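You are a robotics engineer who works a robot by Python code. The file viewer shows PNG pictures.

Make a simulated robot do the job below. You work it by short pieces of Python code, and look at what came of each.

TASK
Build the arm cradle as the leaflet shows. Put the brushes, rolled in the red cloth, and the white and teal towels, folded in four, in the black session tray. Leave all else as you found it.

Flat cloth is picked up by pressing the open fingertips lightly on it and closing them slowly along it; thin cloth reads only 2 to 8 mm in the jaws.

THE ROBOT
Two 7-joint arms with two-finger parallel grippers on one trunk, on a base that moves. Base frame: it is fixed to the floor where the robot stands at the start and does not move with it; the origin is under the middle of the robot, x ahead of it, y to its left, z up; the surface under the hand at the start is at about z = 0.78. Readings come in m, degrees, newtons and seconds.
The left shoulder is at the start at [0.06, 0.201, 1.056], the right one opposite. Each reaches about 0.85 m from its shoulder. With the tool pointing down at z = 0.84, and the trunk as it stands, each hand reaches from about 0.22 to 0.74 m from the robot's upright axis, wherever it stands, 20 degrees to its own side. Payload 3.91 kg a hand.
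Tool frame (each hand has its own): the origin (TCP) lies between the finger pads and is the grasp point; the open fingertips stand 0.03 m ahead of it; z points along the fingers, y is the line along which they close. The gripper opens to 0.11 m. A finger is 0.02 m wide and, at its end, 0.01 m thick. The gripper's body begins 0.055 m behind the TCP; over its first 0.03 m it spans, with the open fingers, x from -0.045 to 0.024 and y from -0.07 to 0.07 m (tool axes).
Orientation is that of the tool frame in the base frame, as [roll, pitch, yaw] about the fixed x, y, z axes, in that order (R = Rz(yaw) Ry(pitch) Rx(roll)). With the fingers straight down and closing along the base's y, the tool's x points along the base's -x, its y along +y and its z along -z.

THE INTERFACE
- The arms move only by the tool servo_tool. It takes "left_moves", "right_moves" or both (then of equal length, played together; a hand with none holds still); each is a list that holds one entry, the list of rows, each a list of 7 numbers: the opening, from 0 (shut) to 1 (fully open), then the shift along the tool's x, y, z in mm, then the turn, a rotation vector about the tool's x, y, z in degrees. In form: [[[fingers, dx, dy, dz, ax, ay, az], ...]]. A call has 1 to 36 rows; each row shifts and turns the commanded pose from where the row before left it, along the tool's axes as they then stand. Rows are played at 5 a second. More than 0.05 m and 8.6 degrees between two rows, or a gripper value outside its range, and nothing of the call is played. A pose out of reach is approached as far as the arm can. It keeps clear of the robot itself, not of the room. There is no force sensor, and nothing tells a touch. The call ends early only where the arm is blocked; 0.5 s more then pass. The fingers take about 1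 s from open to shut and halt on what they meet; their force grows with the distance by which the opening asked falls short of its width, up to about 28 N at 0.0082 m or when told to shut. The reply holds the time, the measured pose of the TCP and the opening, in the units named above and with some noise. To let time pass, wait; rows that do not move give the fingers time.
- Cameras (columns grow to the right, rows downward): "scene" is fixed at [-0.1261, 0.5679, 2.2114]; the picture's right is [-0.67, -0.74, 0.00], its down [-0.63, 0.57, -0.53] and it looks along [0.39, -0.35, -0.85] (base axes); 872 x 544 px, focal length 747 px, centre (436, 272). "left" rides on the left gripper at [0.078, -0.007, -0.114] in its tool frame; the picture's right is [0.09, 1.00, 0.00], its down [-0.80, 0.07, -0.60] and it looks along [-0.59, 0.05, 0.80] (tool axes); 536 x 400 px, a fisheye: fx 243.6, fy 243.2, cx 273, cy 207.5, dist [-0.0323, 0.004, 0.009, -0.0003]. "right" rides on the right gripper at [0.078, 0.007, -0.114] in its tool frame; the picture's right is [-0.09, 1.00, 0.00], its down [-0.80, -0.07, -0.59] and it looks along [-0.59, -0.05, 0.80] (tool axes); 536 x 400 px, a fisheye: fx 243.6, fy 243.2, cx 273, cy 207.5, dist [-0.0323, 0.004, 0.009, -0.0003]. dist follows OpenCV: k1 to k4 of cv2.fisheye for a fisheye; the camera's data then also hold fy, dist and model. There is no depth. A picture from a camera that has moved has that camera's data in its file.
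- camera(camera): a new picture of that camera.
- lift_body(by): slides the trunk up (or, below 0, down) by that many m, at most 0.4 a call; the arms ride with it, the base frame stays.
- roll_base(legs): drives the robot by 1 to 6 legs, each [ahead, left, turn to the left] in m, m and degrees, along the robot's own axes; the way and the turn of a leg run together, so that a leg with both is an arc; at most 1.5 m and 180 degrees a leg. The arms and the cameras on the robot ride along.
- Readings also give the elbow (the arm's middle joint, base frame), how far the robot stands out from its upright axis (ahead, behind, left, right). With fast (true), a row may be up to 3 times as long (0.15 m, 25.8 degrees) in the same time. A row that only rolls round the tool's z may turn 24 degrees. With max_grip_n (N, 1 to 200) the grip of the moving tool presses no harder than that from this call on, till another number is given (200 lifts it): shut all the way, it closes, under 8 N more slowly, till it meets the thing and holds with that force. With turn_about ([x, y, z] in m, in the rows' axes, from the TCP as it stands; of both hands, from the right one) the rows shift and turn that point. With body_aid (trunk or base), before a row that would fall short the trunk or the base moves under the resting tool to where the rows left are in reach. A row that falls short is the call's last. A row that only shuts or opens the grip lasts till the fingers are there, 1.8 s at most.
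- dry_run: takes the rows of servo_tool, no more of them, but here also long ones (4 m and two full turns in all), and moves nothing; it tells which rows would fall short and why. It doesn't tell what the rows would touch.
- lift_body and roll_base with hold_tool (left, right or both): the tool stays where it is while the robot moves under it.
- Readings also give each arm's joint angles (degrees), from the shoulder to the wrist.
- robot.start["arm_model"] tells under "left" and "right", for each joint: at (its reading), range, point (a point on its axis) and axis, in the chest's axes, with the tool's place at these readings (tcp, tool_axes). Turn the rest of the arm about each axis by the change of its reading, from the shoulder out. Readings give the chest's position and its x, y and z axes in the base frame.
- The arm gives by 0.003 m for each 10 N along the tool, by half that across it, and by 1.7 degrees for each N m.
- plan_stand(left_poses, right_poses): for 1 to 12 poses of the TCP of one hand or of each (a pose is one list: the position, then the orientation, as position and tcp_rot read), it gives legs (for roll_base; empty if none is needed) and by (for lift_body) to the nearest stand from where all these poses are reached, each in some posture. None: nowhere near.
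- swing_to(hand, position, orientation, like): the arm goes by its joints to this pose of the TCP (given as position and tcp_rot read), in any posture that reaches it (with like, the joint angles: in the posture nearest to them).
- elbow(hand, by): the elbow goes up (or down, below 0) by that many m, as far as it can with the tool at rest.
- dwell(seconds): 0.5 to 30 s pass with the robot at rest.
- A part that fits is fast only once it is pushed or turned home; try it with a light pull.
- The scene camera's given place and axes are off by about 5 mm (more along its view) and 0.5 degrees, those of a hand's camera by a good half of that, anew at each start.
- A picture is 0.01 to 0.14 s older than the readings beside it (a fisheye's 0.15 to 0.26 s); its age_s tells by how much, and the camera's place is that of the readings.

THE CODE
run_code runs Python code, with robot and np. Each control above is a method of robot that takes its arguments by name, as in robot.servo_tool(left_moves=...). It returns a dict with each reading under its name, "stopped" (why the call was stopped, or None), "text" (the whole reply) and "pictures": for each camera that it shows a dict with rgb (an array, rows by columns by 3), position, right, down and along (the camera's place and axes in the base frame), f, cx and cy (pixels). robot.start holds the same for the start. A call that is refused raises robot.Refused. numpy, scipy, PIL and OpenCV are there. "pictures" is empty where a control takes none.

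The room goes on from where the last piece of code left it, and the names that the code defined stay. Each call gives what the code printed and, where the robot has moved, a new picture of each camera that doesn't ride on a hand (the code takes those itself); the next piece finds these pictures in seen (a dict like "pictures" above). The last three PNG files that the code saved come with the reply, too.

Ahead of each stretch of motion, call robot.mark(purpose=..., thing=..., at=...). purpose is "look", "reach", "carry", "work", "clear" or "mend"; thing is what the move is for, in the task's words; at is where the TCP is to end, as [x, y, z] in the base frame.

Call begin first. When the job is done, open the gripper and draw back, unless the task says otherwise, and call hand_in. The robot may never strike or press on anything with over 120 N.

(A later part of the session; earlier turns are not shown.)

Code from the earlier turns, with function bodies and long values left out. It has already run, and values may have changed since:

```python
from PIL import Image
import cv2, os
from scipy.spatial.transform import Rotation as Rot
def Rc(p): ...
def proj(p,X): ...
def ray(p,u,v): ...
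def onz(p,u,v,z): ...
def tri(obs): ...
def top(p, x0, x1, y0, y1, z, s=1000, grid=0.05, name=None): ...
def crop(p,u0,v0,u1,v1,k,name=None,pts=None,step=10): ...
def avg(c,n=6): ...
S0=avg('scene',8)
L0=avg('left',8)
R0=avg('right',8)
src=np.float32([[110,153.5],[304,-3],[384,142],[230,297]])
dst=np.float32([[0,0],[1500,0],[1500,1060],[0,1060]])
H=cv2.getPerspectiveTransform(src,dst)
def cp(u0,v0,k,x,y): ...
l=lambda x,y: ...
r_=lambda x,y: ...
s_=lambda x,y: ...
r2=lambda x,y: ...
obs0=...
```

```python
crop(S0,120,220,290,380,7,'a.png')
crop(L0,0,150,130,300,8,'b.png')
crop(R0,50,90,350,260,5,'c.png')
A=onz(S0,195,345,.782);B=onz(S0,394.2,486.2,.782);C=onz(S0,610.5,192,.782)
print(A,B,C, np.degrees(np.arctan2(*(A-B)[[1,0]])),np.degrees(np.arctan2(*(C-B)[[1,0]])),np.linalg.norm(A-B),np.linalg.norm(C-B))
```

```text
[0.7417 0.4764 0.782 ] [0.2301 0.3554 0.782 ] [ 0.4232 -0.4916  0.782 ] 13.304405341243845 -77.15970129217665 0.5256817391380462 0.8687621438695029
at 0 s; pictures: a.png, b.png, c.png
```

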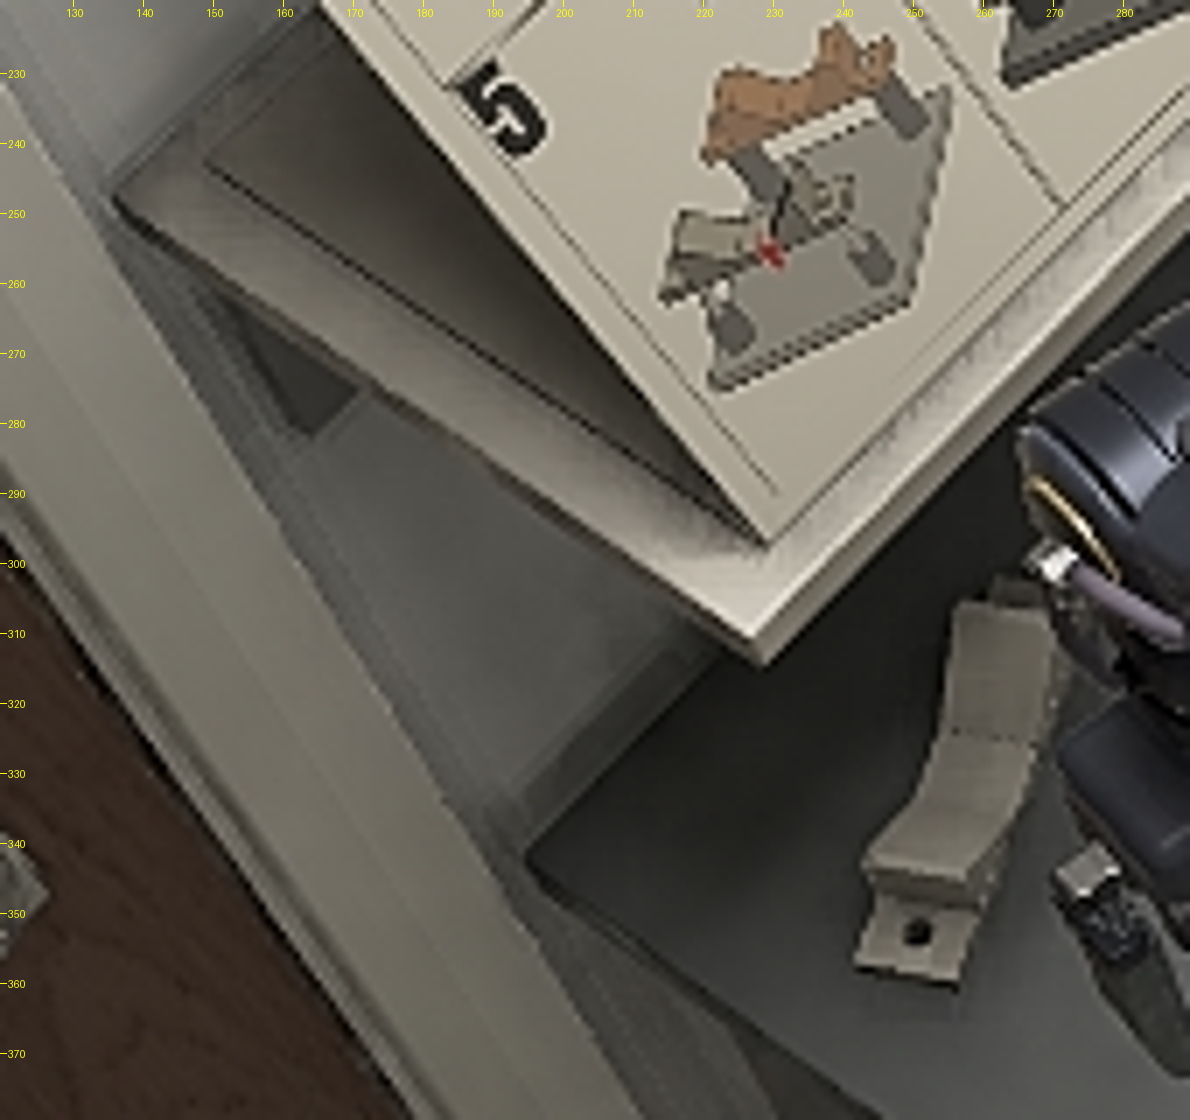

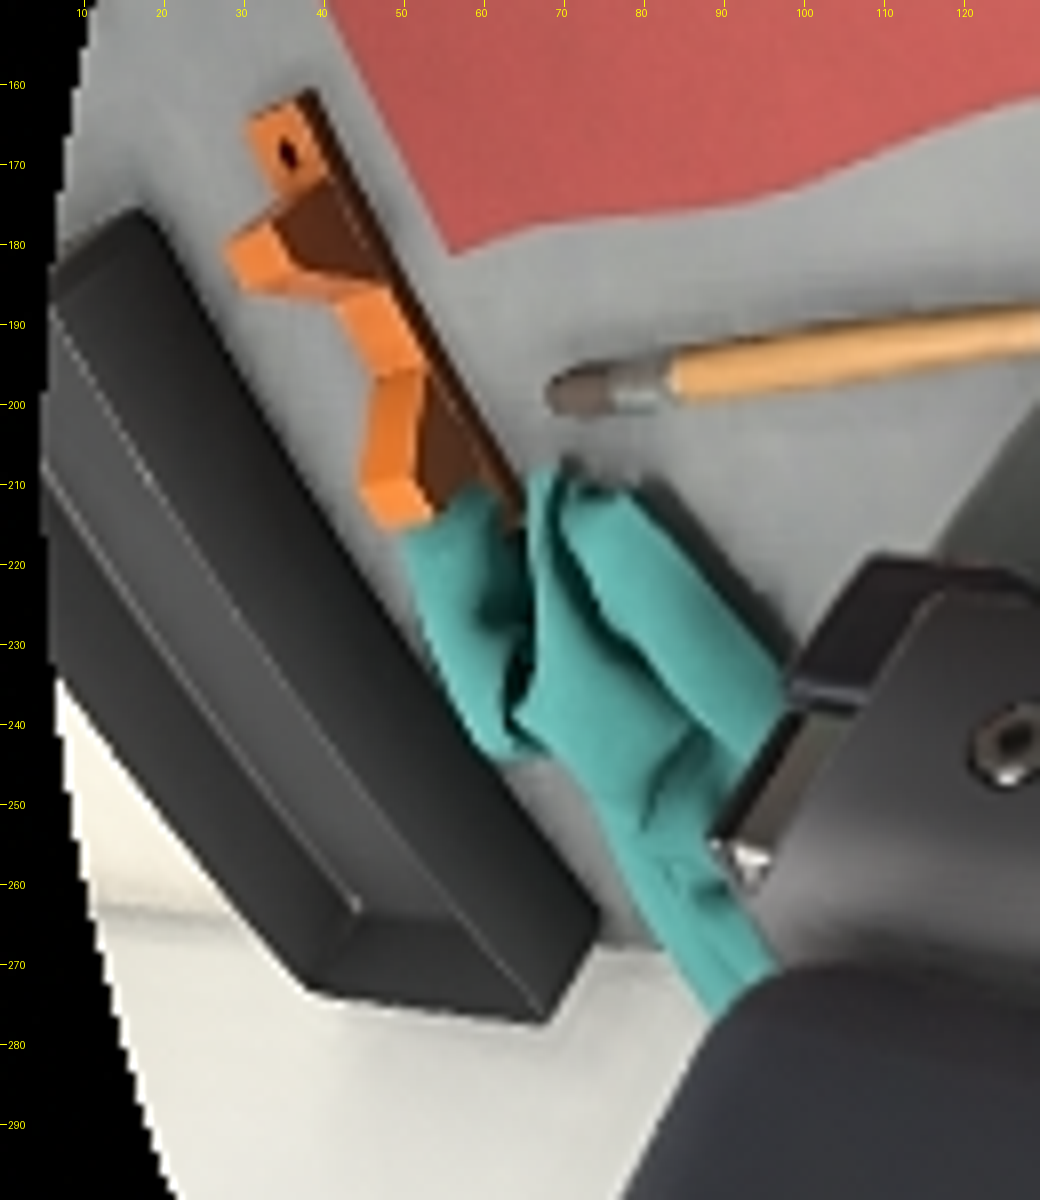

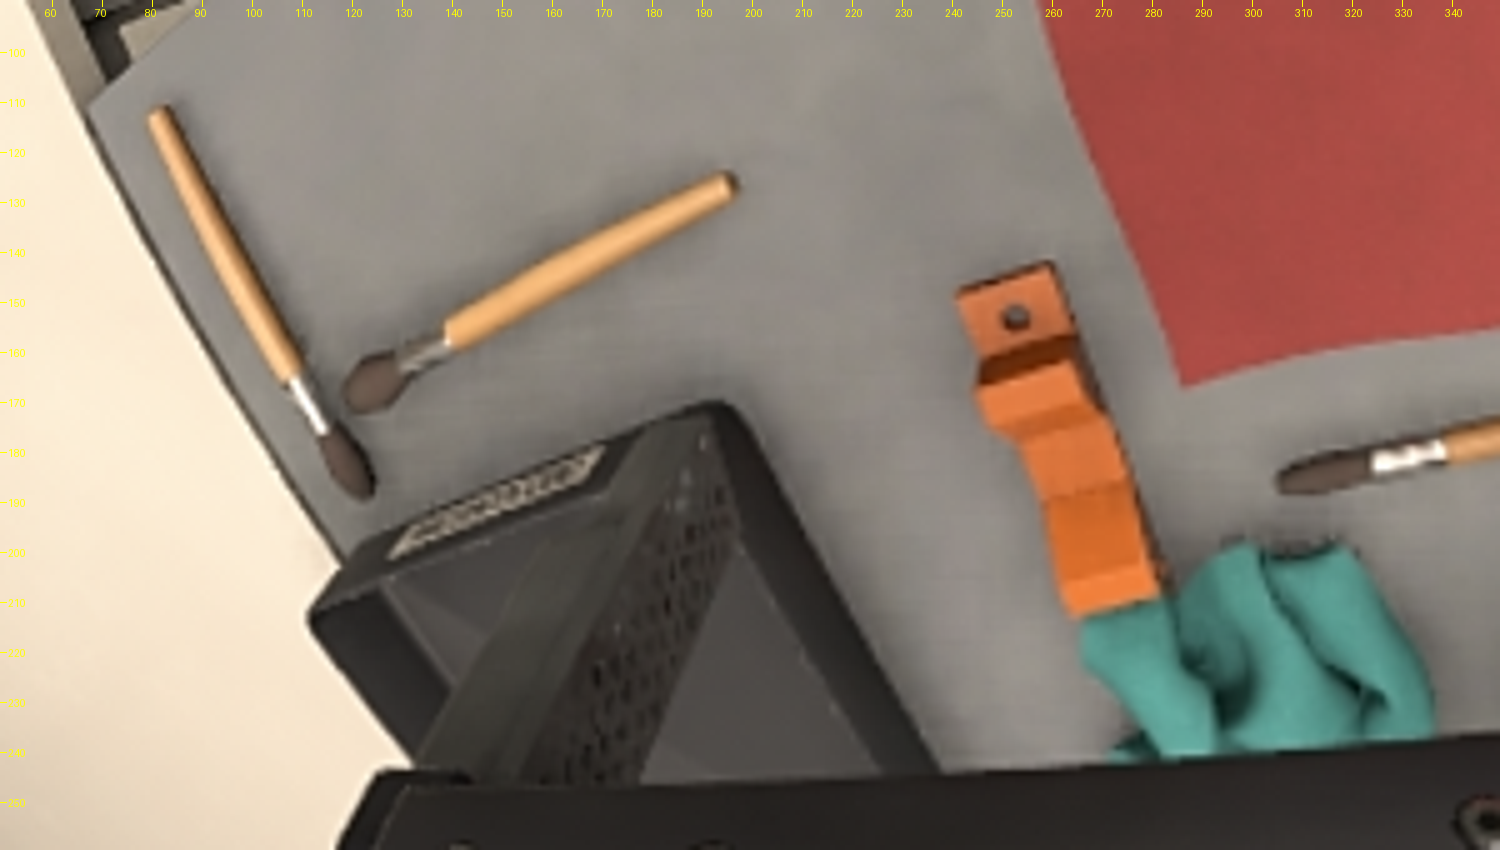

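```python
from scipy.optimize import least_squares
for p,n in ((S0,'scene'),(L0,'left'),(R0,'right')): p['cam']=n
CAL={c:np.zeros(6) for c in ['scene','left','right']}
def corr(p,c=None):
    c=CAL[p['cam']] if c is None else c
    R=Rc(p).T
    q=dict(p); q['position']=p['position']+R@c[:3]
    R2=R@Rot.from_rotvec(c[3:]).as_matrix()
    q['right'],q['down'],q['along']=R2.T
    return q
lb=lambda x,y:(L0,)+cp(0,150,8,x,y)
rb=lambda x,y:(R0,)+cp(50,90,5,x,y)
sb=lambda x,y:(S0,)+cp(320,80,5,x,y)
sa=lambda x,y:(S0,)+cp(120,220,7,x,y)
OBS=dict(obs0)
OBS.update({
'redFR':[lb(451,257),rb(1184,389),sb(587,779)],
'orange hole':[lb(288,153),rb(1015,316),sb(715,751)],
'orange c1':[lb(244,120),rb(957,296),sb(756,747)],
'brush1 tip':[lb(547,396),rb(1276,483),sb(489,757)],
'brush2 end':[rb(733,184),sb(928,734)],
'brush3 end':[rb(158,113),sb(1379,582)],
'tableFR':[rb(88,106),sb(1453,561)],
'trayBL':[lb(548,1022),sb(356,276)],
'trayBR':[lb(310,990),sb(582,55)],
'trayFR':[rb(307,621),sb(1064,316)],
'tableBL':[r2(812,548),sa(527,860)],
})
def BA(OBS,extra=None,verbose=True):
    names=list(OBS); cams=['scene','left','right']
    X0=[tri([(corr(p),u,v) for p,u,v in OBS[n]])[0] for n in names]
    x0=np.r_[np.concatenate([CAL[c] for c in cams]),np.concatenate(X0)]
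    sig={'scene':[.005,.005,.01]+[np.radians(.5)]*3,'left':[.003]*3+[np.radians(.3)]*3,'right':[.003]*3+[np.radians(.3)]*3}
    def f(x):
        cal={c:x[6*i:6*i+6] for i,c in enumerate(cams)}; X=dict(zip(names,x[18:].reshape(-1,3)))
        r=[cal[c]/sig[c] for c in cams]; cache={}
        for n in names:
            for p,u,v in OBS[n]:
                if id(p) not in cache: cache[id(p)]=corr(p,cal[p['cam']])
                r.append((proj(cache[id(p)],X[n])-[u,v])/0.5)
        if extra: r.append(np.array(extra(X,cal)))
        return np.concatenate(r)
    s=least_squares(f,x0,loss='soft_l1',f_scale=2,x_scale=0.001)
    for i,c in enumerate(cams): CAL[c]=s.x[6*i:6*i+6]
    X=dict(zip(names,s.x[18:].reshape(-1,3)))
    if verbose:
        for c in cams: print(c,CAL[c][:3]*1000,np.degrees(CAL[c][3:]))
        for n in names: print(n,X[n],[list(np.round(proj(corr(p),X[n])-[u,v],1)) for p,u,v in OBS[n]].__repr__().replace('np.float64',''))
    return X
def ex(X,cal):
    e=[]
    for a in ['NR','FR','FL']: e+=list((X['pin%s top'%a]-X['pin%s base'%a])[:2]/.0005)
    zs=[X[n][2] for n in ['pinNR base','pinFR base','pinFL base','plNR','plFR','plFL']]; e+=list((np.array(zs)-np.mean(zs))/.0005)
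    zs=[X[n][2] for n in ['red','redFR','tableFR','tableBL']]; e+=list((np.array(zs)-np.mean(zs))/.002)
    e+=[(X['pinFR top'][2]-X['pinFL top'][2])/.0005,(X['pinNR top'][2]-X['pinNL top'][2])/.0005]
    return e
X=BA(OBS,ex)
S=corr(S0)
th=np.radians(13); eu=np.array([np.cos(th),np.sin(th),0]); ev=np.array([-np.sin(th),np.cos(th),0])
w=X['tableBL']@eu
d=ray(S,*sa(110,196)[1:])
for g in [0,0.01,0.02]:
    t=(w+g-S['position']@eu)/(d@eu); Q=S['position']+t*d; print('shelf back',Q)
    a=onz(S,*sa(755,640)[1:],Q[2]); b=onz(S,*sb(374,298)[1:],Q[2]); print(a,b,a@eu,b@eu,w)
```

```text
scene [2.6953 0.7152 1.8889] [ 0.0257  0.2071 -0.228 ]
left [0.5181 0.7677 1.668 ] [-0.1357  0.1675 -0.1402]
right [-0.1066  0.0349 -1.4078] [ 0.2679 -0.1467  0.2419]
spA top [0.3703 0.1237 0.8322] [[(0.0), (0.1)], [(0.0), (-0.1)]]
pinNR top [0.3833 0.2075 0.8365] [[(0.2), (-0.1)], [(0.3), (0.1)]]
pinNR base [0.3833 0.2078 0.7942] [[(-0.3), (0.2)], [(-0.2), (-0.2)]]
pinFR top [0.5    0.2337 0.8609] [[(0.0), (-0.2)], [(0.1), (0.2)]]
pinFR base [0.4998 0.2338 0.7942] [[(-0.0), (0.1)], [(-0.2), (0.1)]]
pinFL top [0.4759 0.3409 0.8608] [[(-0.0), (-0.3)], [(0.1), (0.2)], [(-0.1), (-0.1)]]
pinFL base [0.4757 0.3409 0.7943] [[(0.3), (0.2)], [(-0.4), (0.2)], [(0.4), (-0.1)]]
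pinNL top [0.3589 0.3144 0.8366] [[(-0.1), (0.0)], [(-0.1), (0.2)]]
plNR [0.3647 0.1835 0.794 ] [[(-0.3), (-0.1)], [(0.4), (0.1)]]
plFR [0.5276 0.2195 0.7944] [[(0.2), (-0.0)], [(-0.3), (-0.0)]]
plFL [0.4942 0.3644 0.7942] [[(-0.0), (0.3)], [(0.1), (-0.6)], [(-0.1), (-0.0)]]
red [0.5525 0.1411 0.783 ] [[(0.0), (0.1)], [(-0.0), (-0.1)]]
white saddle hole [0.6349 0.3932 0.7909] [[(-0.0), (0.5)], [(0.2), (0.3)]]
redFR [ 0.6035 -0.1015  0.7826] [[(-0.0), (-0.1)], [(0.0), (-0.1)], [(-0.1), (-0.3)]]
orange hole [ 0.57   -0.1527  0.7891] [[(-0.0), (0.2)], [(0.0), (0.3)], [(0.3), (0.5)]]
orange c1 [ 0.5606 -0.1698  0.7886] [[(0.1), (0.3)], [(0.1), (-0.2)], [(0.3), (-0.1)]]
brush1 tip [ 0.639  -0.0727  0.7893] [[(0.0), (-0.3)], [(0.1), (0.1)], [(0.0), (-0.1)]]
brush2 end [ 0.5136 -0.2343  0.788 ] [[(-0.1), (-0.1)], [(-0.1), (-0.0)]]
brush3 end [ 0.4331 -0.4592  0.7864] [[(-0.2), (0.2)], [(-0.1), (0.3)]]
tableFR [ 0.4188 -0.4983  0.784 ] [[(0.2), (0.2)], [(0.3), (0.1)]]
trayBL [ 0.8787 -0.1959  0.8279] [[(0.0), (0.0)], [(0.0), (0.0)]]
trayBR [ 0.9172 -0.3789  0.8288] [[(-0.1), (-0.2)], [(-0.2), (-0.1)]]
trayFR [ 0.619  -0.4211  0.8503] [[(-0.3), (-0.5)], [(-0.7), (-0.4)]]
tableBL [0.7396 0.4664 0.7825] [[(0.2), (-0.5)], [(-0.1), (-0.4)]]
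shelf back [0.7386 0.4706 1.1478]
[0.5304 0.4222 1.1478] [ 0.6328 -0.0175  1.1478] 0.6118082719726041 0.6126402703147362 0.8255740748052446
shelf back [0.7492 0.4694 1.1349]
[0.5384 0.4205 1.1349] [ 0.642  -0.0245  1.1349] 0.6192098456469046 0.6200519573297417 0.8255740748052446
shelf back [0.7597 0.4683 1.122 ]
[0.5464 0.4187 1.122 ] [ 0.6513 -0.0316  1.122 ] 0.6266114193212052 0.6274636443447476 0.8255740748052446
at 0 s; pictures: none, as the robot has not moved
```

```python
L=corr(L0);R=corr(R0)
pts=[]
for z,a,b in [(1.1478,[0.5304,0.4222],[0.6328,-0.0175])]:
    for t in np.linspace(0,1,30):
        q=np.r_[np.array(a)*(1-t)+np.array(b)*t,z]; pts+=[q,q-[0,0,.02]]
    for t in np.linspace(0,.21,15):
        pts+=[np.r_[a,z-.02]+eu*t,np.r_[b,z-.02]+eu*t]
crop(R,336,250,536,400,6,'a.png',pts)
crop(L,0,250,536,400,3,'b.png',pts)
rs=[robot.camera(camera='scene') for i in range(6)]
for r in rs: print({k:v for k,v in r.items() if k in('left_position','left_tcp_rot','left_gripper_width','time_s')})
print(rs[0].keys()); print(rs[0]['text'])
for i in range(4): print(robot.camera(camera='left')['pictures']['left']['position'])
print(onz(S,245,475,0),onz(S,245,475,0)@eu)
```

```text
{}
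{}
{}
{}
{}
{}
dict_keys(['stopped', 'text', 'taken', 'pictures'])
taken
[0.4054 0.3156 1.0845]
[0.4054 0.3156 1.0845]
[0.4054 0.3156 1.0845]
[0.4054 0.3156 1.0845]
[0.7376 0.5384 0.    ] 0.8397738969629538
at 0 s; pictures: a.png, b.png
```

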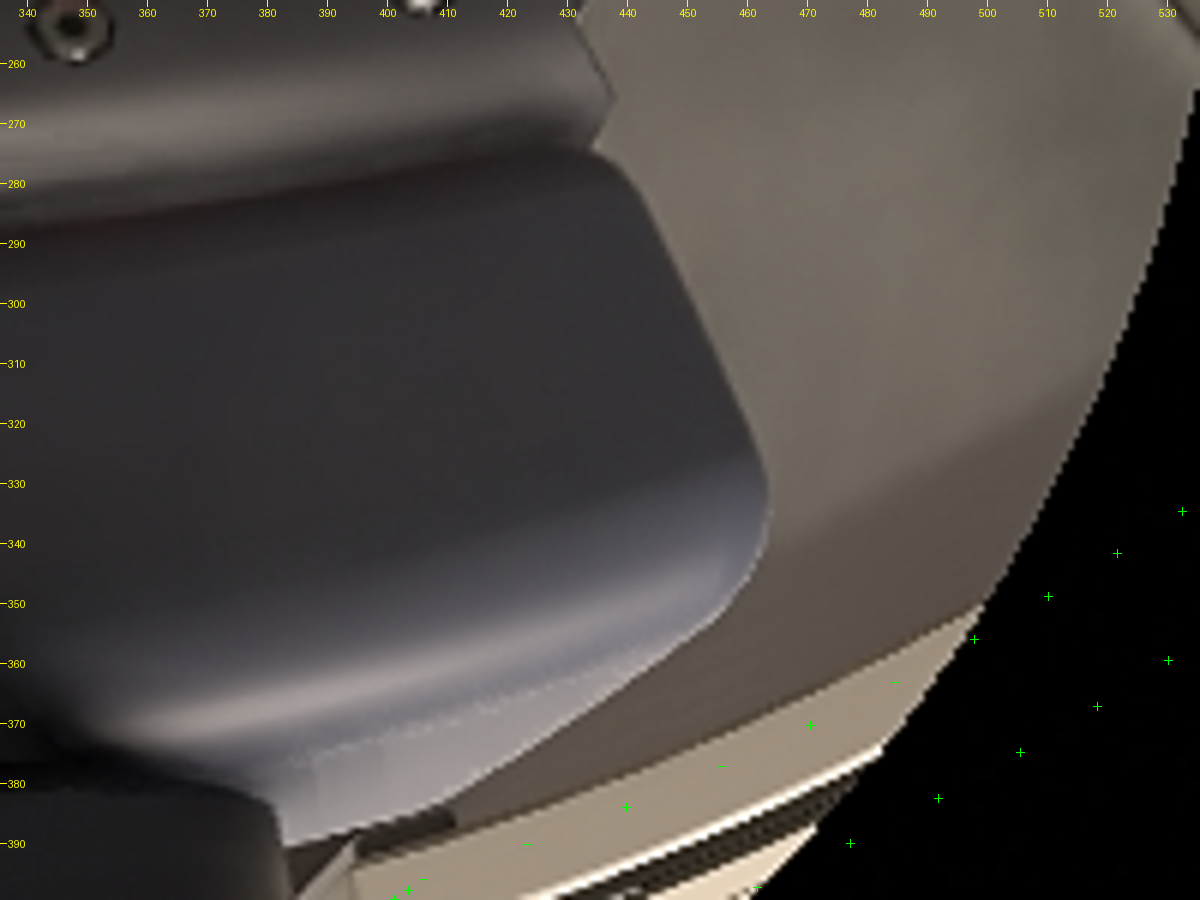

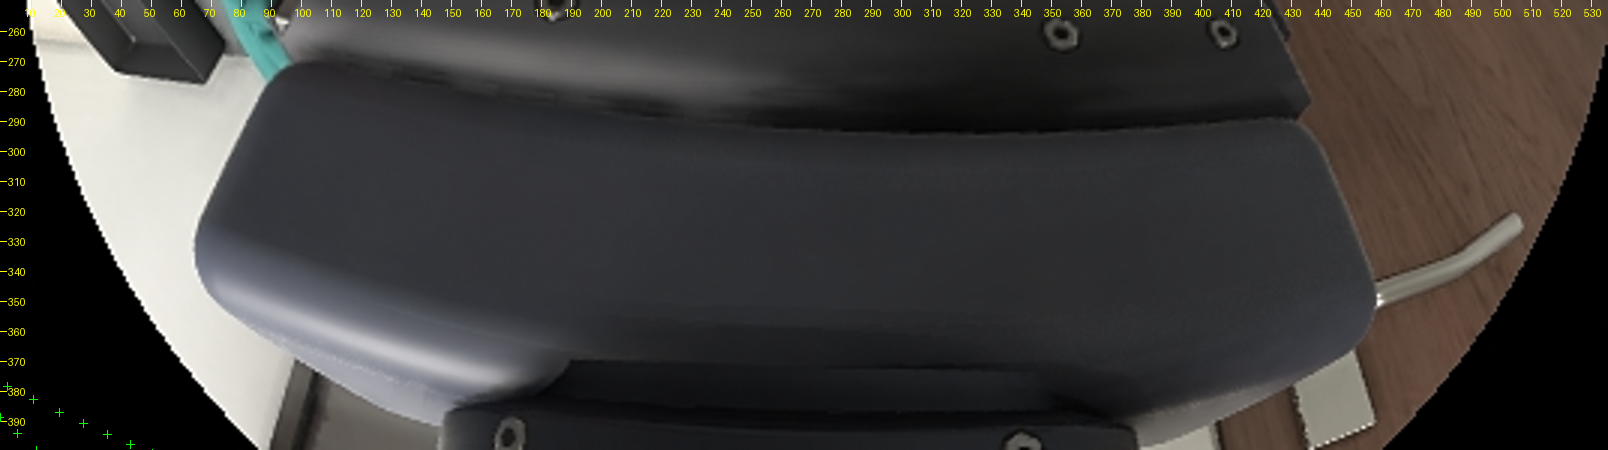

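```python
from scipy.spatial.transform import Slerp
ZT=0.7825
RB=np.array([[-1,0,0],[0,1,0],[0,0,-1.]])
def RT(yaw,tilt=0,roll=0): return Rot.from_euler('xyz',[roll,-tilt,yaw],degrees=True).as_matrix()@RB
def T(u,v,z): return eu*u+ev*v+np.array([0,0,z])
def UV(p): p=np.asarray(p); return np.array([p@eu,p@ev,p[2]])
def meas(r,h): return np.array(r[h+'_position']),Rot.from_euler('xyz',r[h+'_tcp_rot'],degrees=True).as_matrix()
CMD={h:[meas(robot.start,h)[0],RT(0),1.0] for h in ['left','right']}
LAST=robot.start
def W(p=None,R=None,g=None,v=0.2,w=35,t=None): return dict(p=p,R=R,g=g,v=v,w=w,t=t)
def timeline(h,wps,start=None):
    p,Rm,g=start or CMD[h]; ts=[0];ps=[np.array(p)];Rs=[Rm];gs=[g]
    for k in wps:
        p2=ps[-1] if k['p'] is None else np.array(k['p'],float); R2=Rs[-1] if k['R'] is None else k['R']; g2=gs[-1] if k['g'] is None else k['g']
        a=np.degrees(Rot.from_matrix(Rs[-1].T@R2).magnitude())
        dt=max(np.linalg.norm(p2-ps[-1])/k['v'],a/k['w'],0.05,k['t'] or 0)
        ts.append(ts[-1]+dt);ps.append(p2);Rs.append(R2);gs.append(g2)
    return np.array(ts),np.array(ps),Rs,np.array(gs)
def sample(tl,n,sm):
    ts,ps,Rs,gs=tl; sl=Slerp(ts,Rot.from_matrix(np.array(Rs))); out=[]
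    for i in range(1,n+1):
        tt=np.clip(i*0.2-np.linspace(0,sm,9),0,ts[-1])
        p=np.array([np.interp(tt,ts,ps[:,j]).mean() for j in range(3)])
        out.append((p,sl(tt).mean().as_matrix(),float(np.interp(tt,ts,gs).mean())))
    return out
def torows(h,poses,start=None):
    p,Rm,g=start or CMD[h]; rows=[]
    for p2,R2,g2 in poses:
        rows.append([float(np.clip(g2,0,1))]+[float(x) for x in Rm.T@(p2-p)*1000]+[float(x) for x in Rot.from_matrix(Rm.T@R2).as_rotvec(degrees=True)])
        p,Rm=p2,R2
    return rows
def report(r,hs=('left','right')):
    for h in hs:
        p,Rm=meas(r,h)
        print(h,'p',p,'uv',UV(p)[:2],'err mm',np.round((p-CMD[h][0])*1000,1),'rot err',np.round(Rot.from_matrix(Rm@CMD[h][1].T).as_rotvec(degrees=True),2),'w',r[h+'_gripper_width'],'elbow',r[h+'_elbow'],'q',r[h+'_joint angles'])
    print('t',r['time_s'],'stopped',r['stopped'],'chest',r['chest position'])
def plan(left=None,right=None,sm=0.4):
    tls={h:timeline(h,w) for h,w in (('left',left),('right',right)) if w}
    n=int(np.ceil((max(t[0][-1] for t in tls.values())+sm)/0.2-1e-6))
    return {h:sample(t,n,sm) for h,t in tls.items()},n
def play(poses,n,dry=False,**kw):
    global LAST
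    if dry:
        k=int(np.ceil(n/36)); idx=sorted(set(list(range(k-1,n,k))+[n-1]))[-36:]
        r=robot.dry_run(**{h+'_moves':[torows(h,[q[i] for i in idx])] for h,q in poses.items()}); print(r['text']); return r
    for i in range(0,n,36):
        r=robot.servo_tool(**{h+'_moves':[torows(h,q[i:i+36])] for h,q in poses.items()},**kw)
        for h,q in poses.items(): CMD[h]=list(q[i:i+36][-1])
        LAST=r
        if r['stopped']: print(r['text']); break
    report(r,list(poses)); return r
def go(left=None,right=None,sm=0.4,dry=False,**kw):
    poses,n=plan(left,right,sm); return play(poses,n,dry,**kw)
def grip(h,g,**kw):
    global LAST
    r=robot.servo_tool(**{h+'_moves':[[[g,0,0,0,0,0,0]]]},**kw); CMD[h][2]=g; LAST=r; report(r,[h]); return r
def pic(c,n=3):
    p=avg(c,n); p['cam']=c; return p
def show(p,name,k=2): Image.fromarray(p['rgb']).resize((p['rgb'].shape[1]*k,p['rgb'].shape[0]*k),Image.LANCZOS).save(name)
def mark(purpose,thing,at): robot.mark(purpose=purpose,thing=thing,at=[float(x) for x in at])
A=X['spA top']
wp=[W([A[0],A[1],0.90],RT(13),0.5)]
go(left=wp,dry=True)
mark('reach','long spacer of the arm cradle',[A[0],A[1],0.835])
r=go(left=wp); print(r['text'])
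L1=pic('left'); show(L1,'l.png')
```

```text
every row is in reach
left p [0.3701 0.1234 0.8997] uv [0.3884 0.037 ] err mm [-0.2 -0.3 -0.3] rot err [ 0.22 -0.05 -0.1 ] w 0.0548 elbow [0.2171, 0.2413, 1.352] q [-22.3, 30.2, -7.0, 120.9, -26.6, 37.8, 51.4]
t 2.7 stopped None chest [0.0021, 0.0001, 1.0558]
time_s: 2.7
left_position: [0.3701, 0.1234, 0.8997]
left_tcp_rot: [179.8, 0.1, -167.1]
left_gripper_width: 0.0548
left_joint angles: [-22.3, 30.2, -7.0, 120.9, -26.6, 37.8, 51.4]
left_elbow: [0.2171, 0.2413, 1.352]
right_position: [0.5008, -0.1154, 1.0264]
right_tcp_rot: [180.0, -0.1, 180.0]
right_gripper_width: 0.1098
right_joint angles: [-17.1, 33.3, 1.1, 84.7, -21.1, 69.7, 26.8]
right_elbow: [0.2376, -0.2476, 1.3388]
left joints allow a turn about the tool's z of: [260.0, -200.0]
trunk travel left (down, up): [-0.5, 0.09]
robot x, y, heading: [0.003, -0.0021, -0.3]
stands out: [0.551, 0.287, 0.305, 0.316]
chest position: [0.0021, 0.0001, 1.0558]
chest axes: [[1.0, 0.0, -0.0019], [0.0, 1.0, 0.0], [0.0019, 0.0, 1.0]]
at 3 s; pictures: scene, l.png
```

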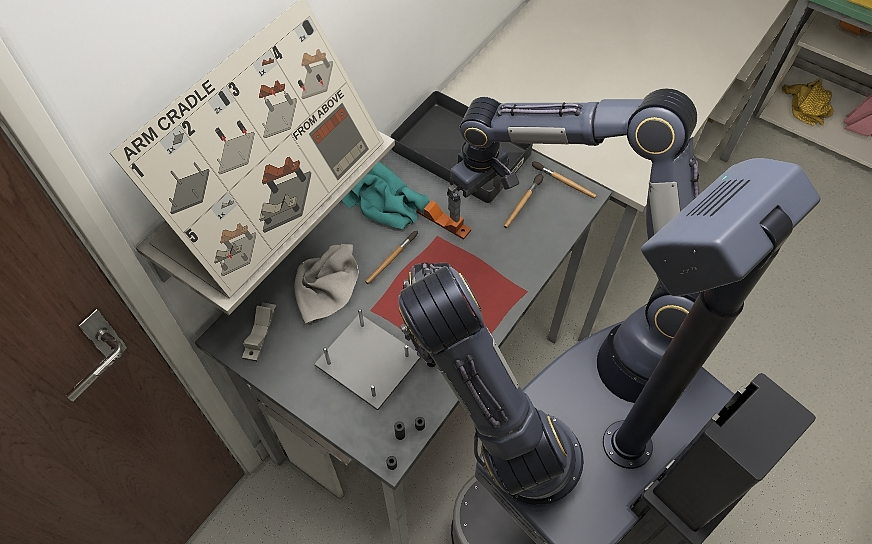

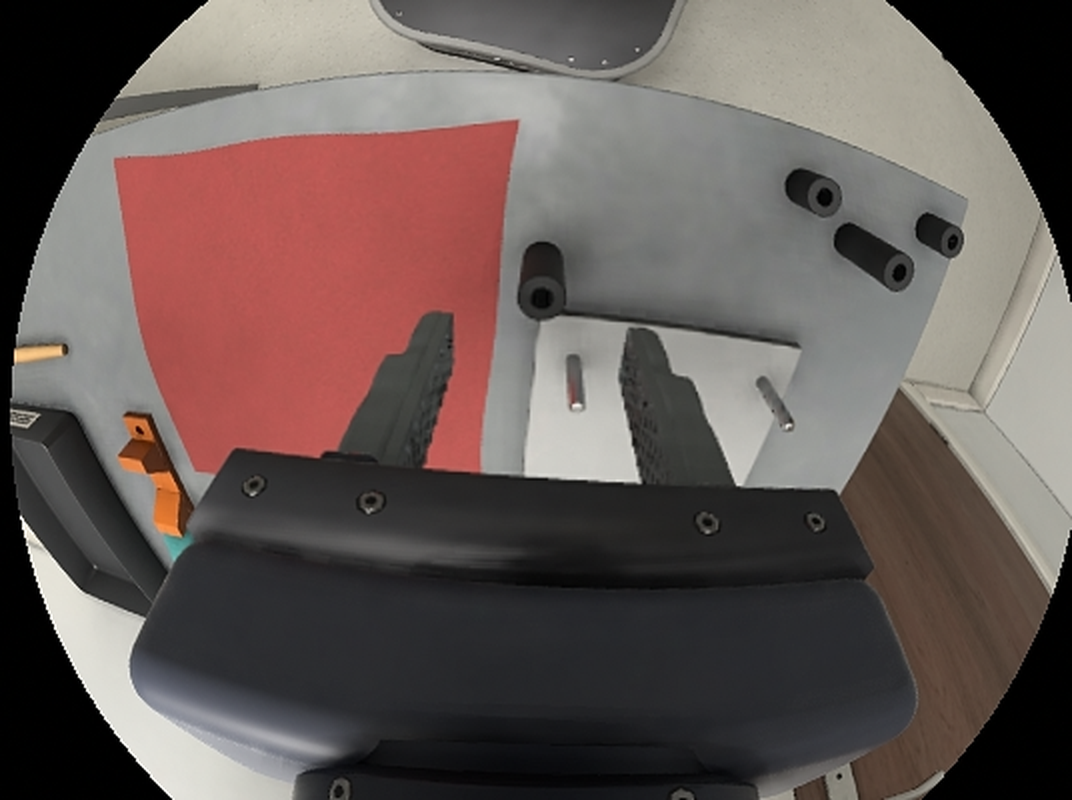

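```python
S1=pic('scene',6)
crop(corr(L1),240,70,490,230,6,'a.png',[X[k] for k in ['spA top','pinNR top','pinNL top','plNR']])
crop(corr(S1),235,235,435,425,7,'b.png')
```

```text
at 3 s; pictures: a.png, b.png
```

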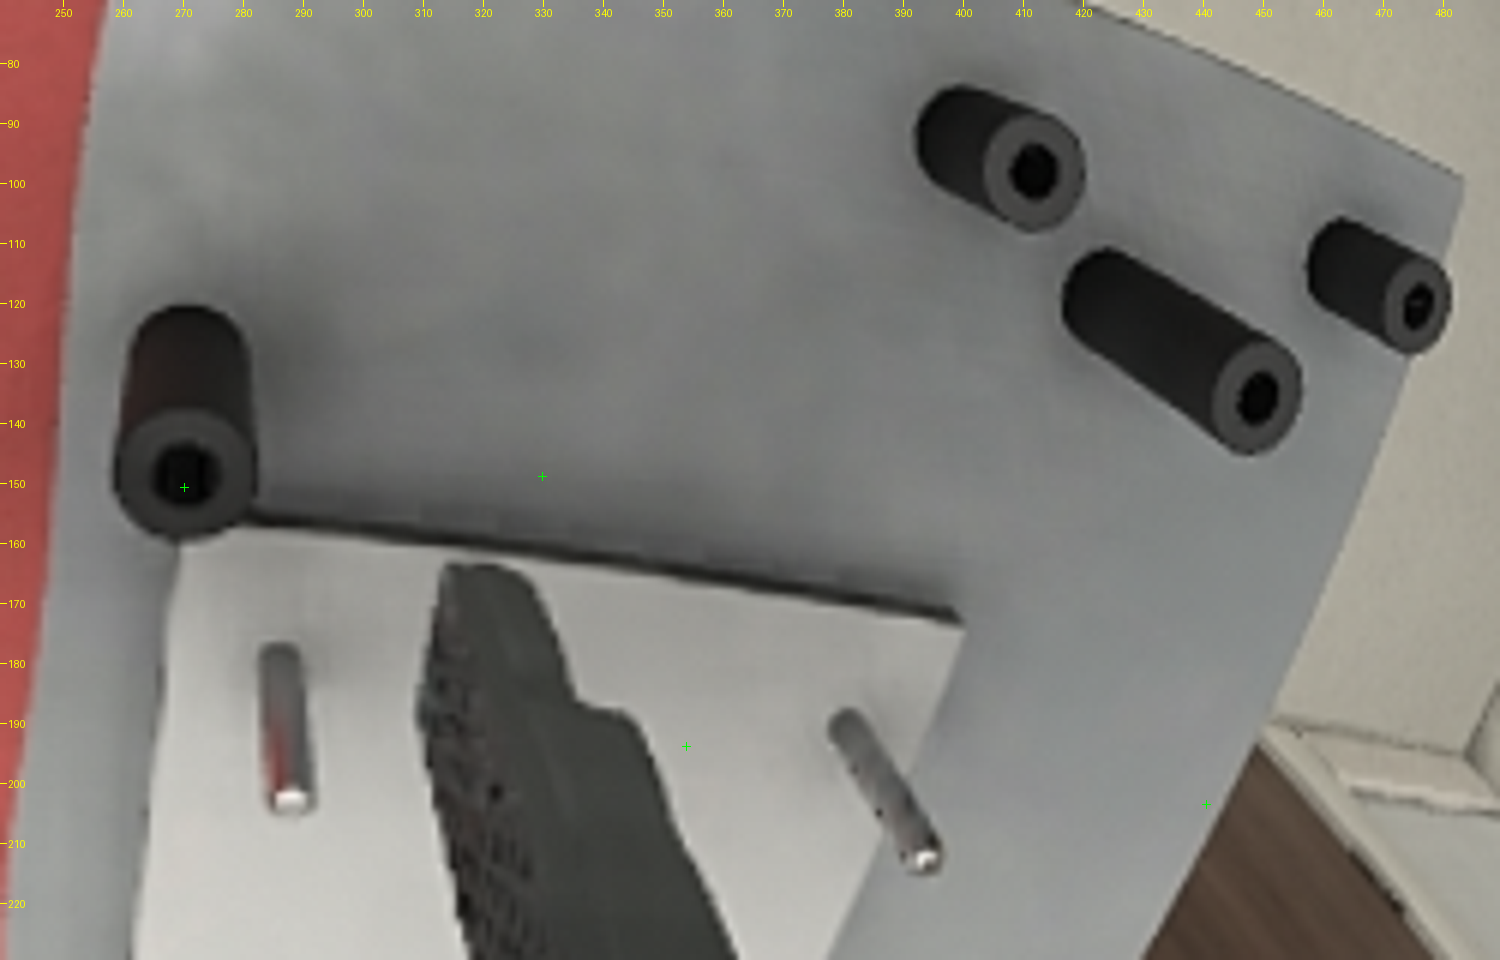

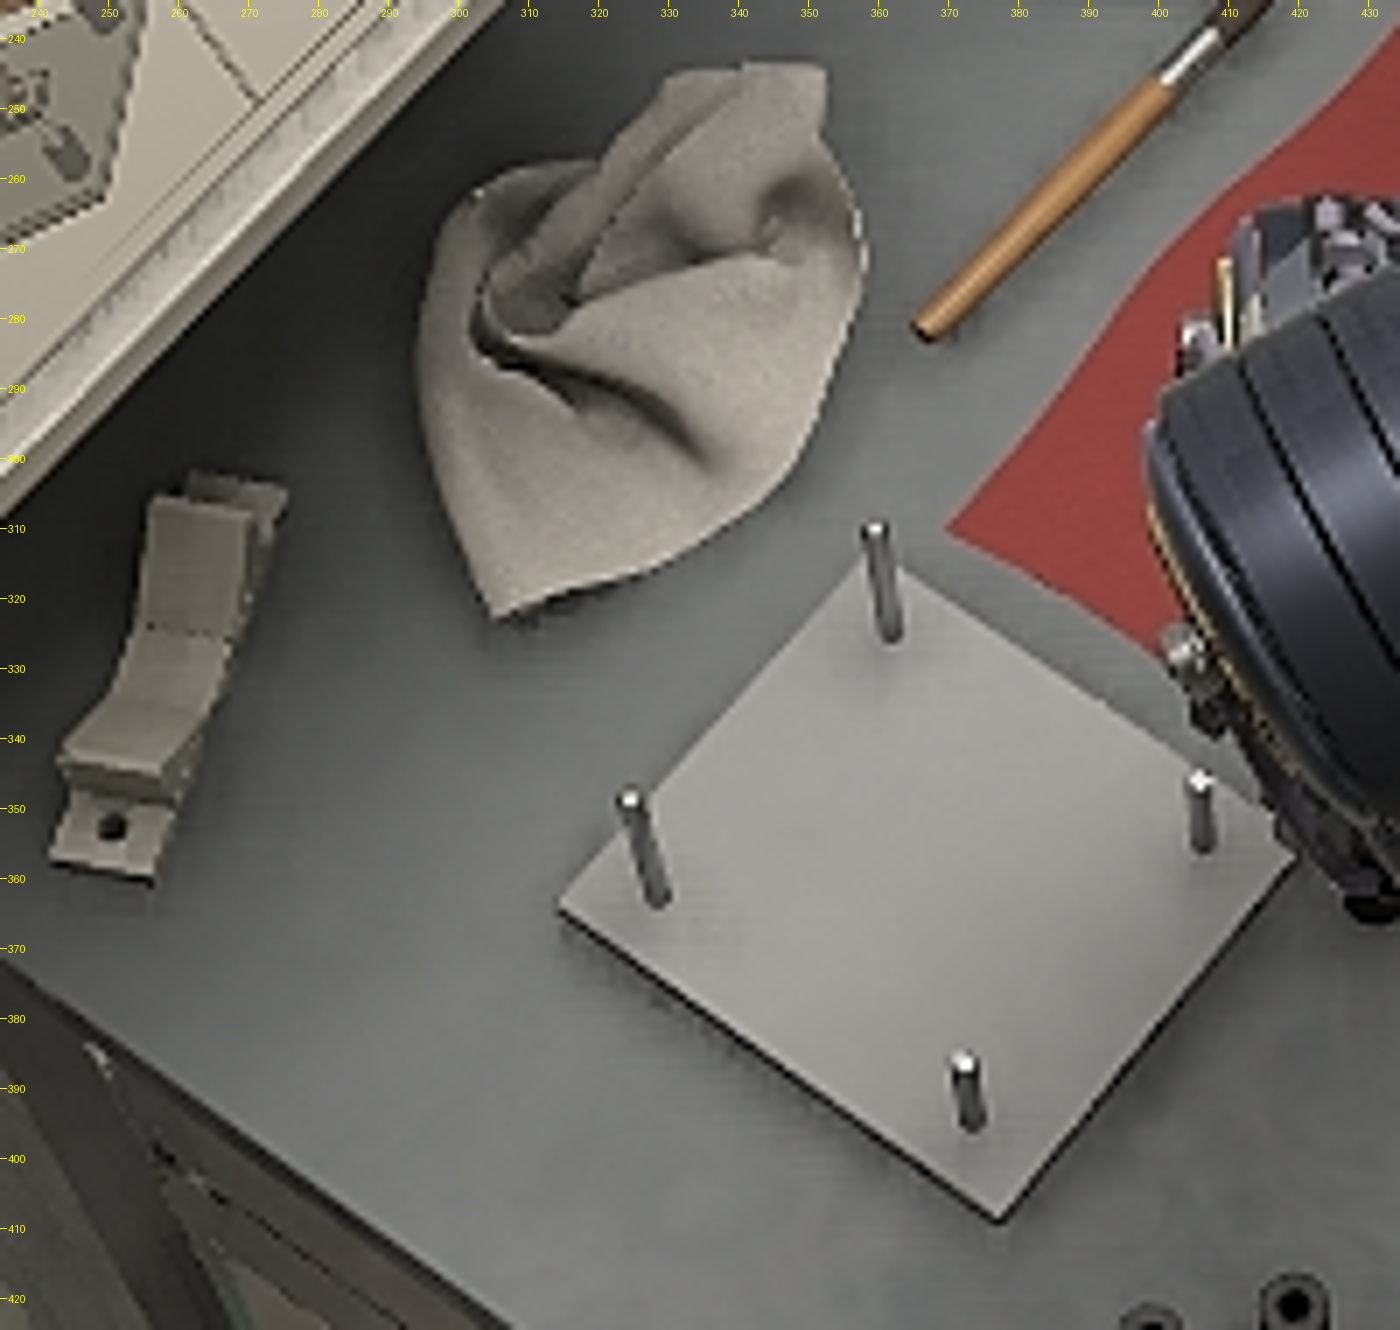

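```python
l1=lambda x,y:(L1,)+cp(240,70,6,x,y)
s1=lambda x,y:(S1,)+cp(235,235,7,x,y)
R1=pic('right',6)
OBS['spA top'].append(l1(186,474))
OBS.update({'spB top':[l1(1257,396),s_(1016,817)],'spC top':[l1(1034,172),s_(1139,789)],'spD top':[l1(1417,304),s_(969,1025)],
'tableFL':[l1(1466,177),s_(988,1180)],
'NR2':[l1(290,798),s1(1200,780)],'NL2':[l1(926,859),s1(963,1062)],'plNL2':[l1(966,627),s1(998,1217)]})
OBS['red'].append(s1(944,529))
def ex2(X,cal):
    return ex(X,cal)+[(X['spA top'][2]-X['spB top'][2])/.0003,(X['spC top'][2]-X['spD top'][2])/.0003,(X['NR2'][2]-X['pinNR top'][2])/.0003,(X['NL2'][2]-X['pinNR top'][2])/.0003,(X['plNL2'][2]-X['plNR'][2])/.0005]
X=BA(OBS,ex2)
for n,q in dict(FR=(875,528),FL=(630,797)).items(): print(n,onz(corr(S1),*s1(*q)[1:],X['pinFR top'][2]))
crop(R1,380,40,536,200,7,'a.png')
```

```text
scene [ 2.8017  0.5288 -1.8391] [ 0.0405  0.3033 -0.0417]
left [-0.639   1.0133  2.3897] [-0.0444 -0.0582  0.009 ]
right [-2.7211 -0.7905 -2.1025] [ 0.2876 -0.3099  0.4012]
spA top [0.3694 0.1217 0.8315] [[(-0.0), (-0.1)], [(0.0), (-0.2)], [(-0.1), (0.2)]]
pinNR top [0.3831 0.2057 0.8354] [[(0.3), (-0.1)], [(0.2), (0.1)]]
pinNR base [0.383  0.206  0.7932] [[(-0.2), (0.2)], [(-0.2), (-0.1)]]
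pinFR top [0.5001 0.2316 0.86  ] [[(0.0), (-0.3)], [(0.1), (0.2)]]
pinFR base [0.5    0.2317 0.7932] [[(0.0), (0.1)], [(-0.2), (0.1)]]
pinFL top [0.4764 0.3391 0.8599] [[(-0.0), (-0.4)], [(0.2), (0.2)], [(-0.2), (-0.2)]]
pinFL base [0.4762 0.3391 0.7932] [[(0.3), (0.1)], [(-0.4), (0.2)], [(0.4), (-0.2)]]
pinNL top [0.359  0.313  0.8354] [[(-0.1), (-0.0)], [(-0.2), (0.1)]]
plNR [0.3643 0.1817 0.793 ] [[(-0.3), (-0.1)], [(0.4), (0.2)]]
plFR [0.5277 0.2172 0.7933] [[(0.2), (-0.0)], [(-0.3), (-0.0)]]
plFL [0.4947 0.3626 0.7932] [[(-0.0), (0.2)], [(0.1), (-0.6)], [(-0.1), (-0.1)]]
red [0.5524 0.1384 0.782 ] [[(0.0), (0.2)], [(0.0), (-0.1)], [(0.1), (0.1)]]
white saddle hole [0.636  0.391  0.7897] [[(-0.0), (0.5)], [(0.2), (0.3)]]
redFR [ 0.6025 -0.105   0.7819] [[(-0.0), (-0.1)], [(0.0), (-0.2)], [(-0.2), (-0.3)]]
orange hole [ 0.5686 -0.1561  0.7886] [[(-0.0), (0.2)], [(0.0), (0.3)], [(0.3), (0.5)]]
orange c1 [ 0.5591 -0.1731  0.7882] [[(0.1), (0.3)], [(0.1), (-0.2)], [(0.2), (-0.1)]]
brush1 tip [ 0.6381 -0.0763  0.7886] [[(0.0), (-0.3)], [(0.1), (0.1)], [(0.0), (-0.1)]]
brush2 end [ 0.5118 -0.2378  0.7872] [[(-0.1), (-0.1)], [(-0.2), (-0.0)]]
brush3 end [ 0.4304 -0.4633  0.7853] [[(-0.2), (0.2)], [(-0.1), (0.3)]]
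tableFR [ 0.4158 -0.5024  0.783 ] [[(0.2), (0.2)], [(0.3), (0.1)]]
trayBL [ 0.8782 -0.201   0.827 ] [[(0.1), (0.1)], [(0.1), (0.0)]]
trayBR [ 0.9159 -0.3844  0.8282] [[(-0.1), (-0.1)], [(-0.1), (-0.1)]]
trayFR [ 0.6172 -0.426   0.8491] [[(-0.3), (-0.5)], [(-0.8), (-0.4)]]
tableBL [0.7413 0.464  0.7813] [[(0.2), (-0.4)], [(-0.1), (-0.4)]]
spB top [0.2937 0.273  0.8315] [[(-0.1), (0.0)], [(-0.0), (0.2)]]
spC top [0.2819 0.231  0.8071] [[(0.1), (-0.0)], [(0.0), (-0.1)]]
spD top [0.2584 0.3237 0.8072] [[(-0.1), (0.1)], [(0.1), (0.1)]]
tableFL [0.223  0.3474 0.7823] [[(-0.0), (0.0)], [(0.1), (0.0)]]
NR2 [0.4125 0.1518 0.8354] [[(0.0), (0.0)], [(0.1), (-0.0)]]
NL2 [0.3904 0.2598 0.8355] [[(0.0), (-0.0)], [(-0.0), (-0.0)]]
plNL2 [0.3625 0.2735 0.793 ] [[(-0.1), (-0.0)], [(-0.0), (0.1)]]
FR [0.5294 0.1768 0.86  ]
FL [0.5077 0.2843 0.86  ]
at 3 s; pictures: a.png
```

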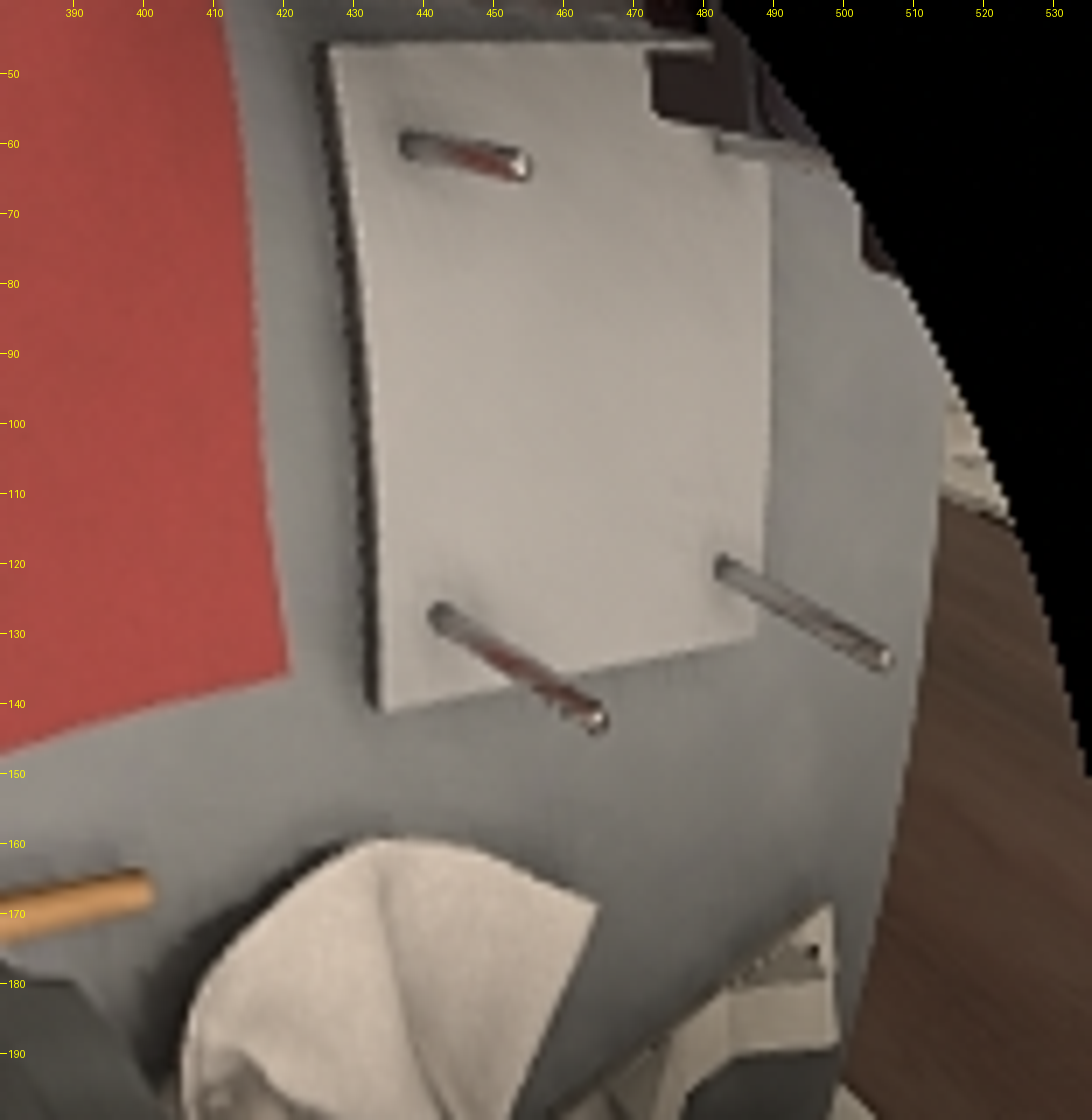

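```python
A=X['spA top']
go(left=[W([A[0],A[1],0.835],v=0.1)])
grip('left',0.0)
L2=pic('left')
print(onz(corr(S1),*s1(875,528)[1:],.86))
crop(corr(L2),200,130,340,260,8,'a.png',[A])
```

```text
left p [0.3686 0.1216 0.8359] uv [0.3865 0.0356] err mm [-0.8 -0.1  0.9] rot err [ 0.31 -0.03 -0.2 ] w 0.0548 elbow [0.265, 0.2106, 1.3242] q [-22.2, 41.3, -10.9, 121.8, -30.4, 25.3, 55.0]
t 4.2 stopped None chest [0.0016, -0.0002, 1.0561]
left p [0.3692 0.1207 0.8355] uv [0.3869 0.0346] err mm [-0.2 -1.   0.5] rot err [ 0.17  0.14 -0.1 ] w 0.018 elbow [0.2682, 0.2094, 1.3218] q [-22.0, 41.3, -10.7, 121.5, -30.2, 25.7, 54.7]
t 5.2 stopped None chest [0.0017, -0.0002, 1.0561]
[0.5294 0.1768 0.86  ]
at 5 s; pictures: scene, a.png
```

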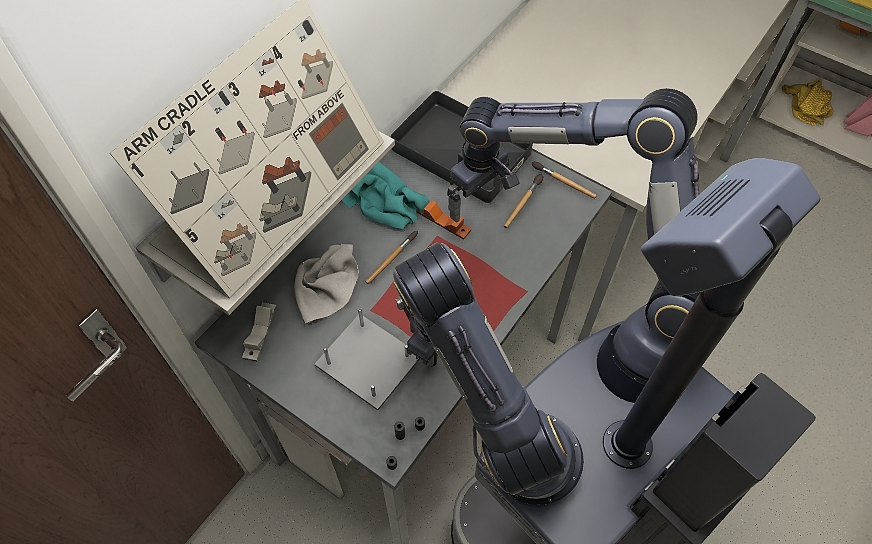

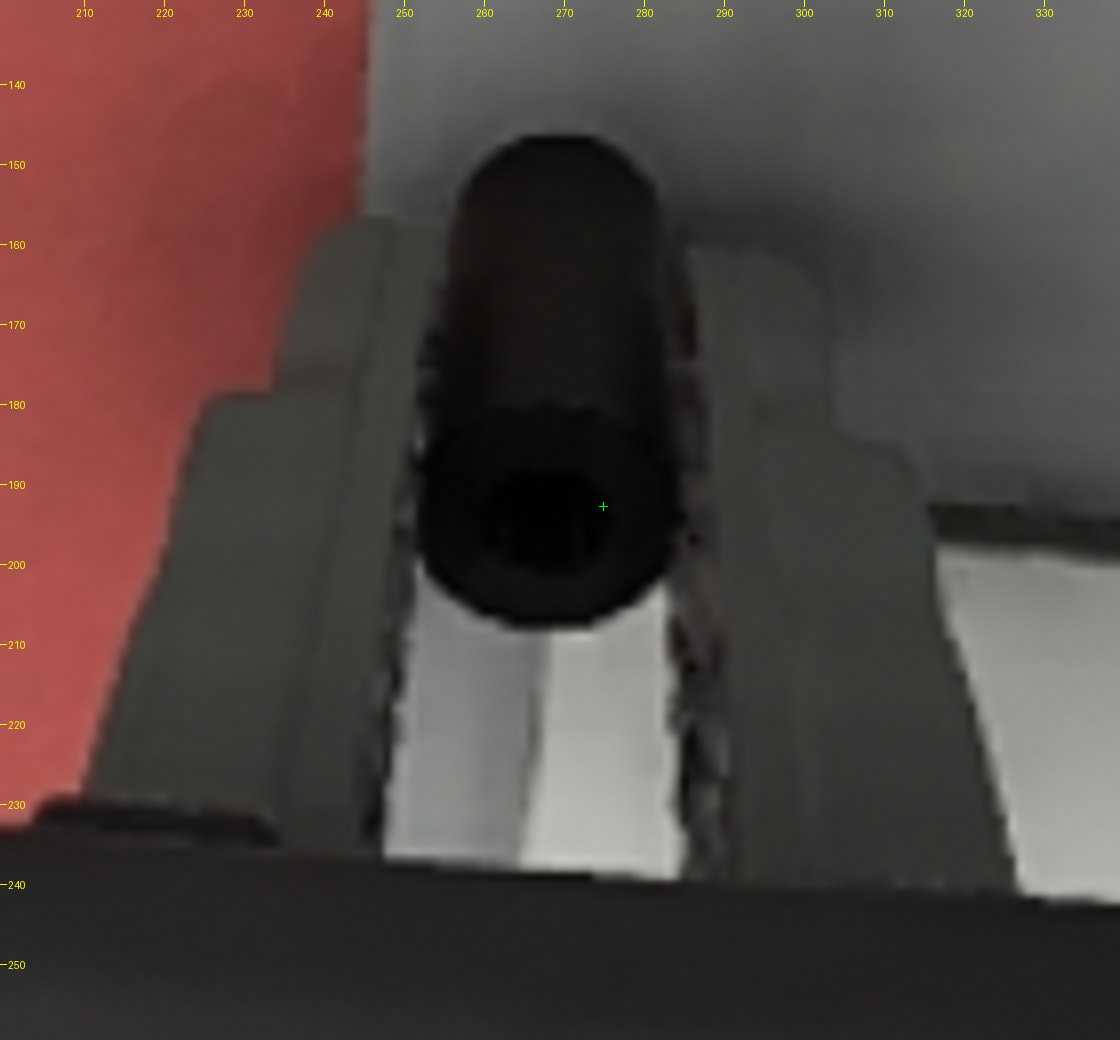

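```python
NOM={}
for h,p,r in [('left',L0,robot.start),('left',L2,LAST),('right',R0,robot.start),('right',pic('right',1),LAST)]:
    t,Rm=meas(r,h); print(h,Rm.T@(p['position']-t),(Rm.T@Rc(p).T).T.ravel())
def enh(p,gam=0.5):
    q=dict(p); q['rgb']=(255*(p['rgb']/255.)**gam).astype(np.uint8); return q
L2=pic('left',10)
crop(enh(L2),230,135,310,220,12,'a.png')
```

```text
left [ 0.0776 -0.0062 -0.1139] [ 0.0866  0.9962  0.001  -0.8012  0.0702 -0.5943 -0.5922  0.0507  0.8043]
left [ 0.0783 -0.0064 -0.115 ] [ 0.0903  0.9959  0.0007 -0.7999  0.0731 -0.5955 -0.5932  0.0532  0.8033]
right [ 0.0781  0.0079 -0.1134] [-0.0883  0.9961 -0.0014 -0.8007 -0.0718 -0.5948 -0.5926 -0.0515  0.8039]
right [ 0.0781  0.0079 -0.1133] [-0.0883  0.9961 -0.0016 -0.8003 -0.0719 -0.5954 -0.5932 -0.0514  0.8035]
at 5 s; pictures: a.png
```

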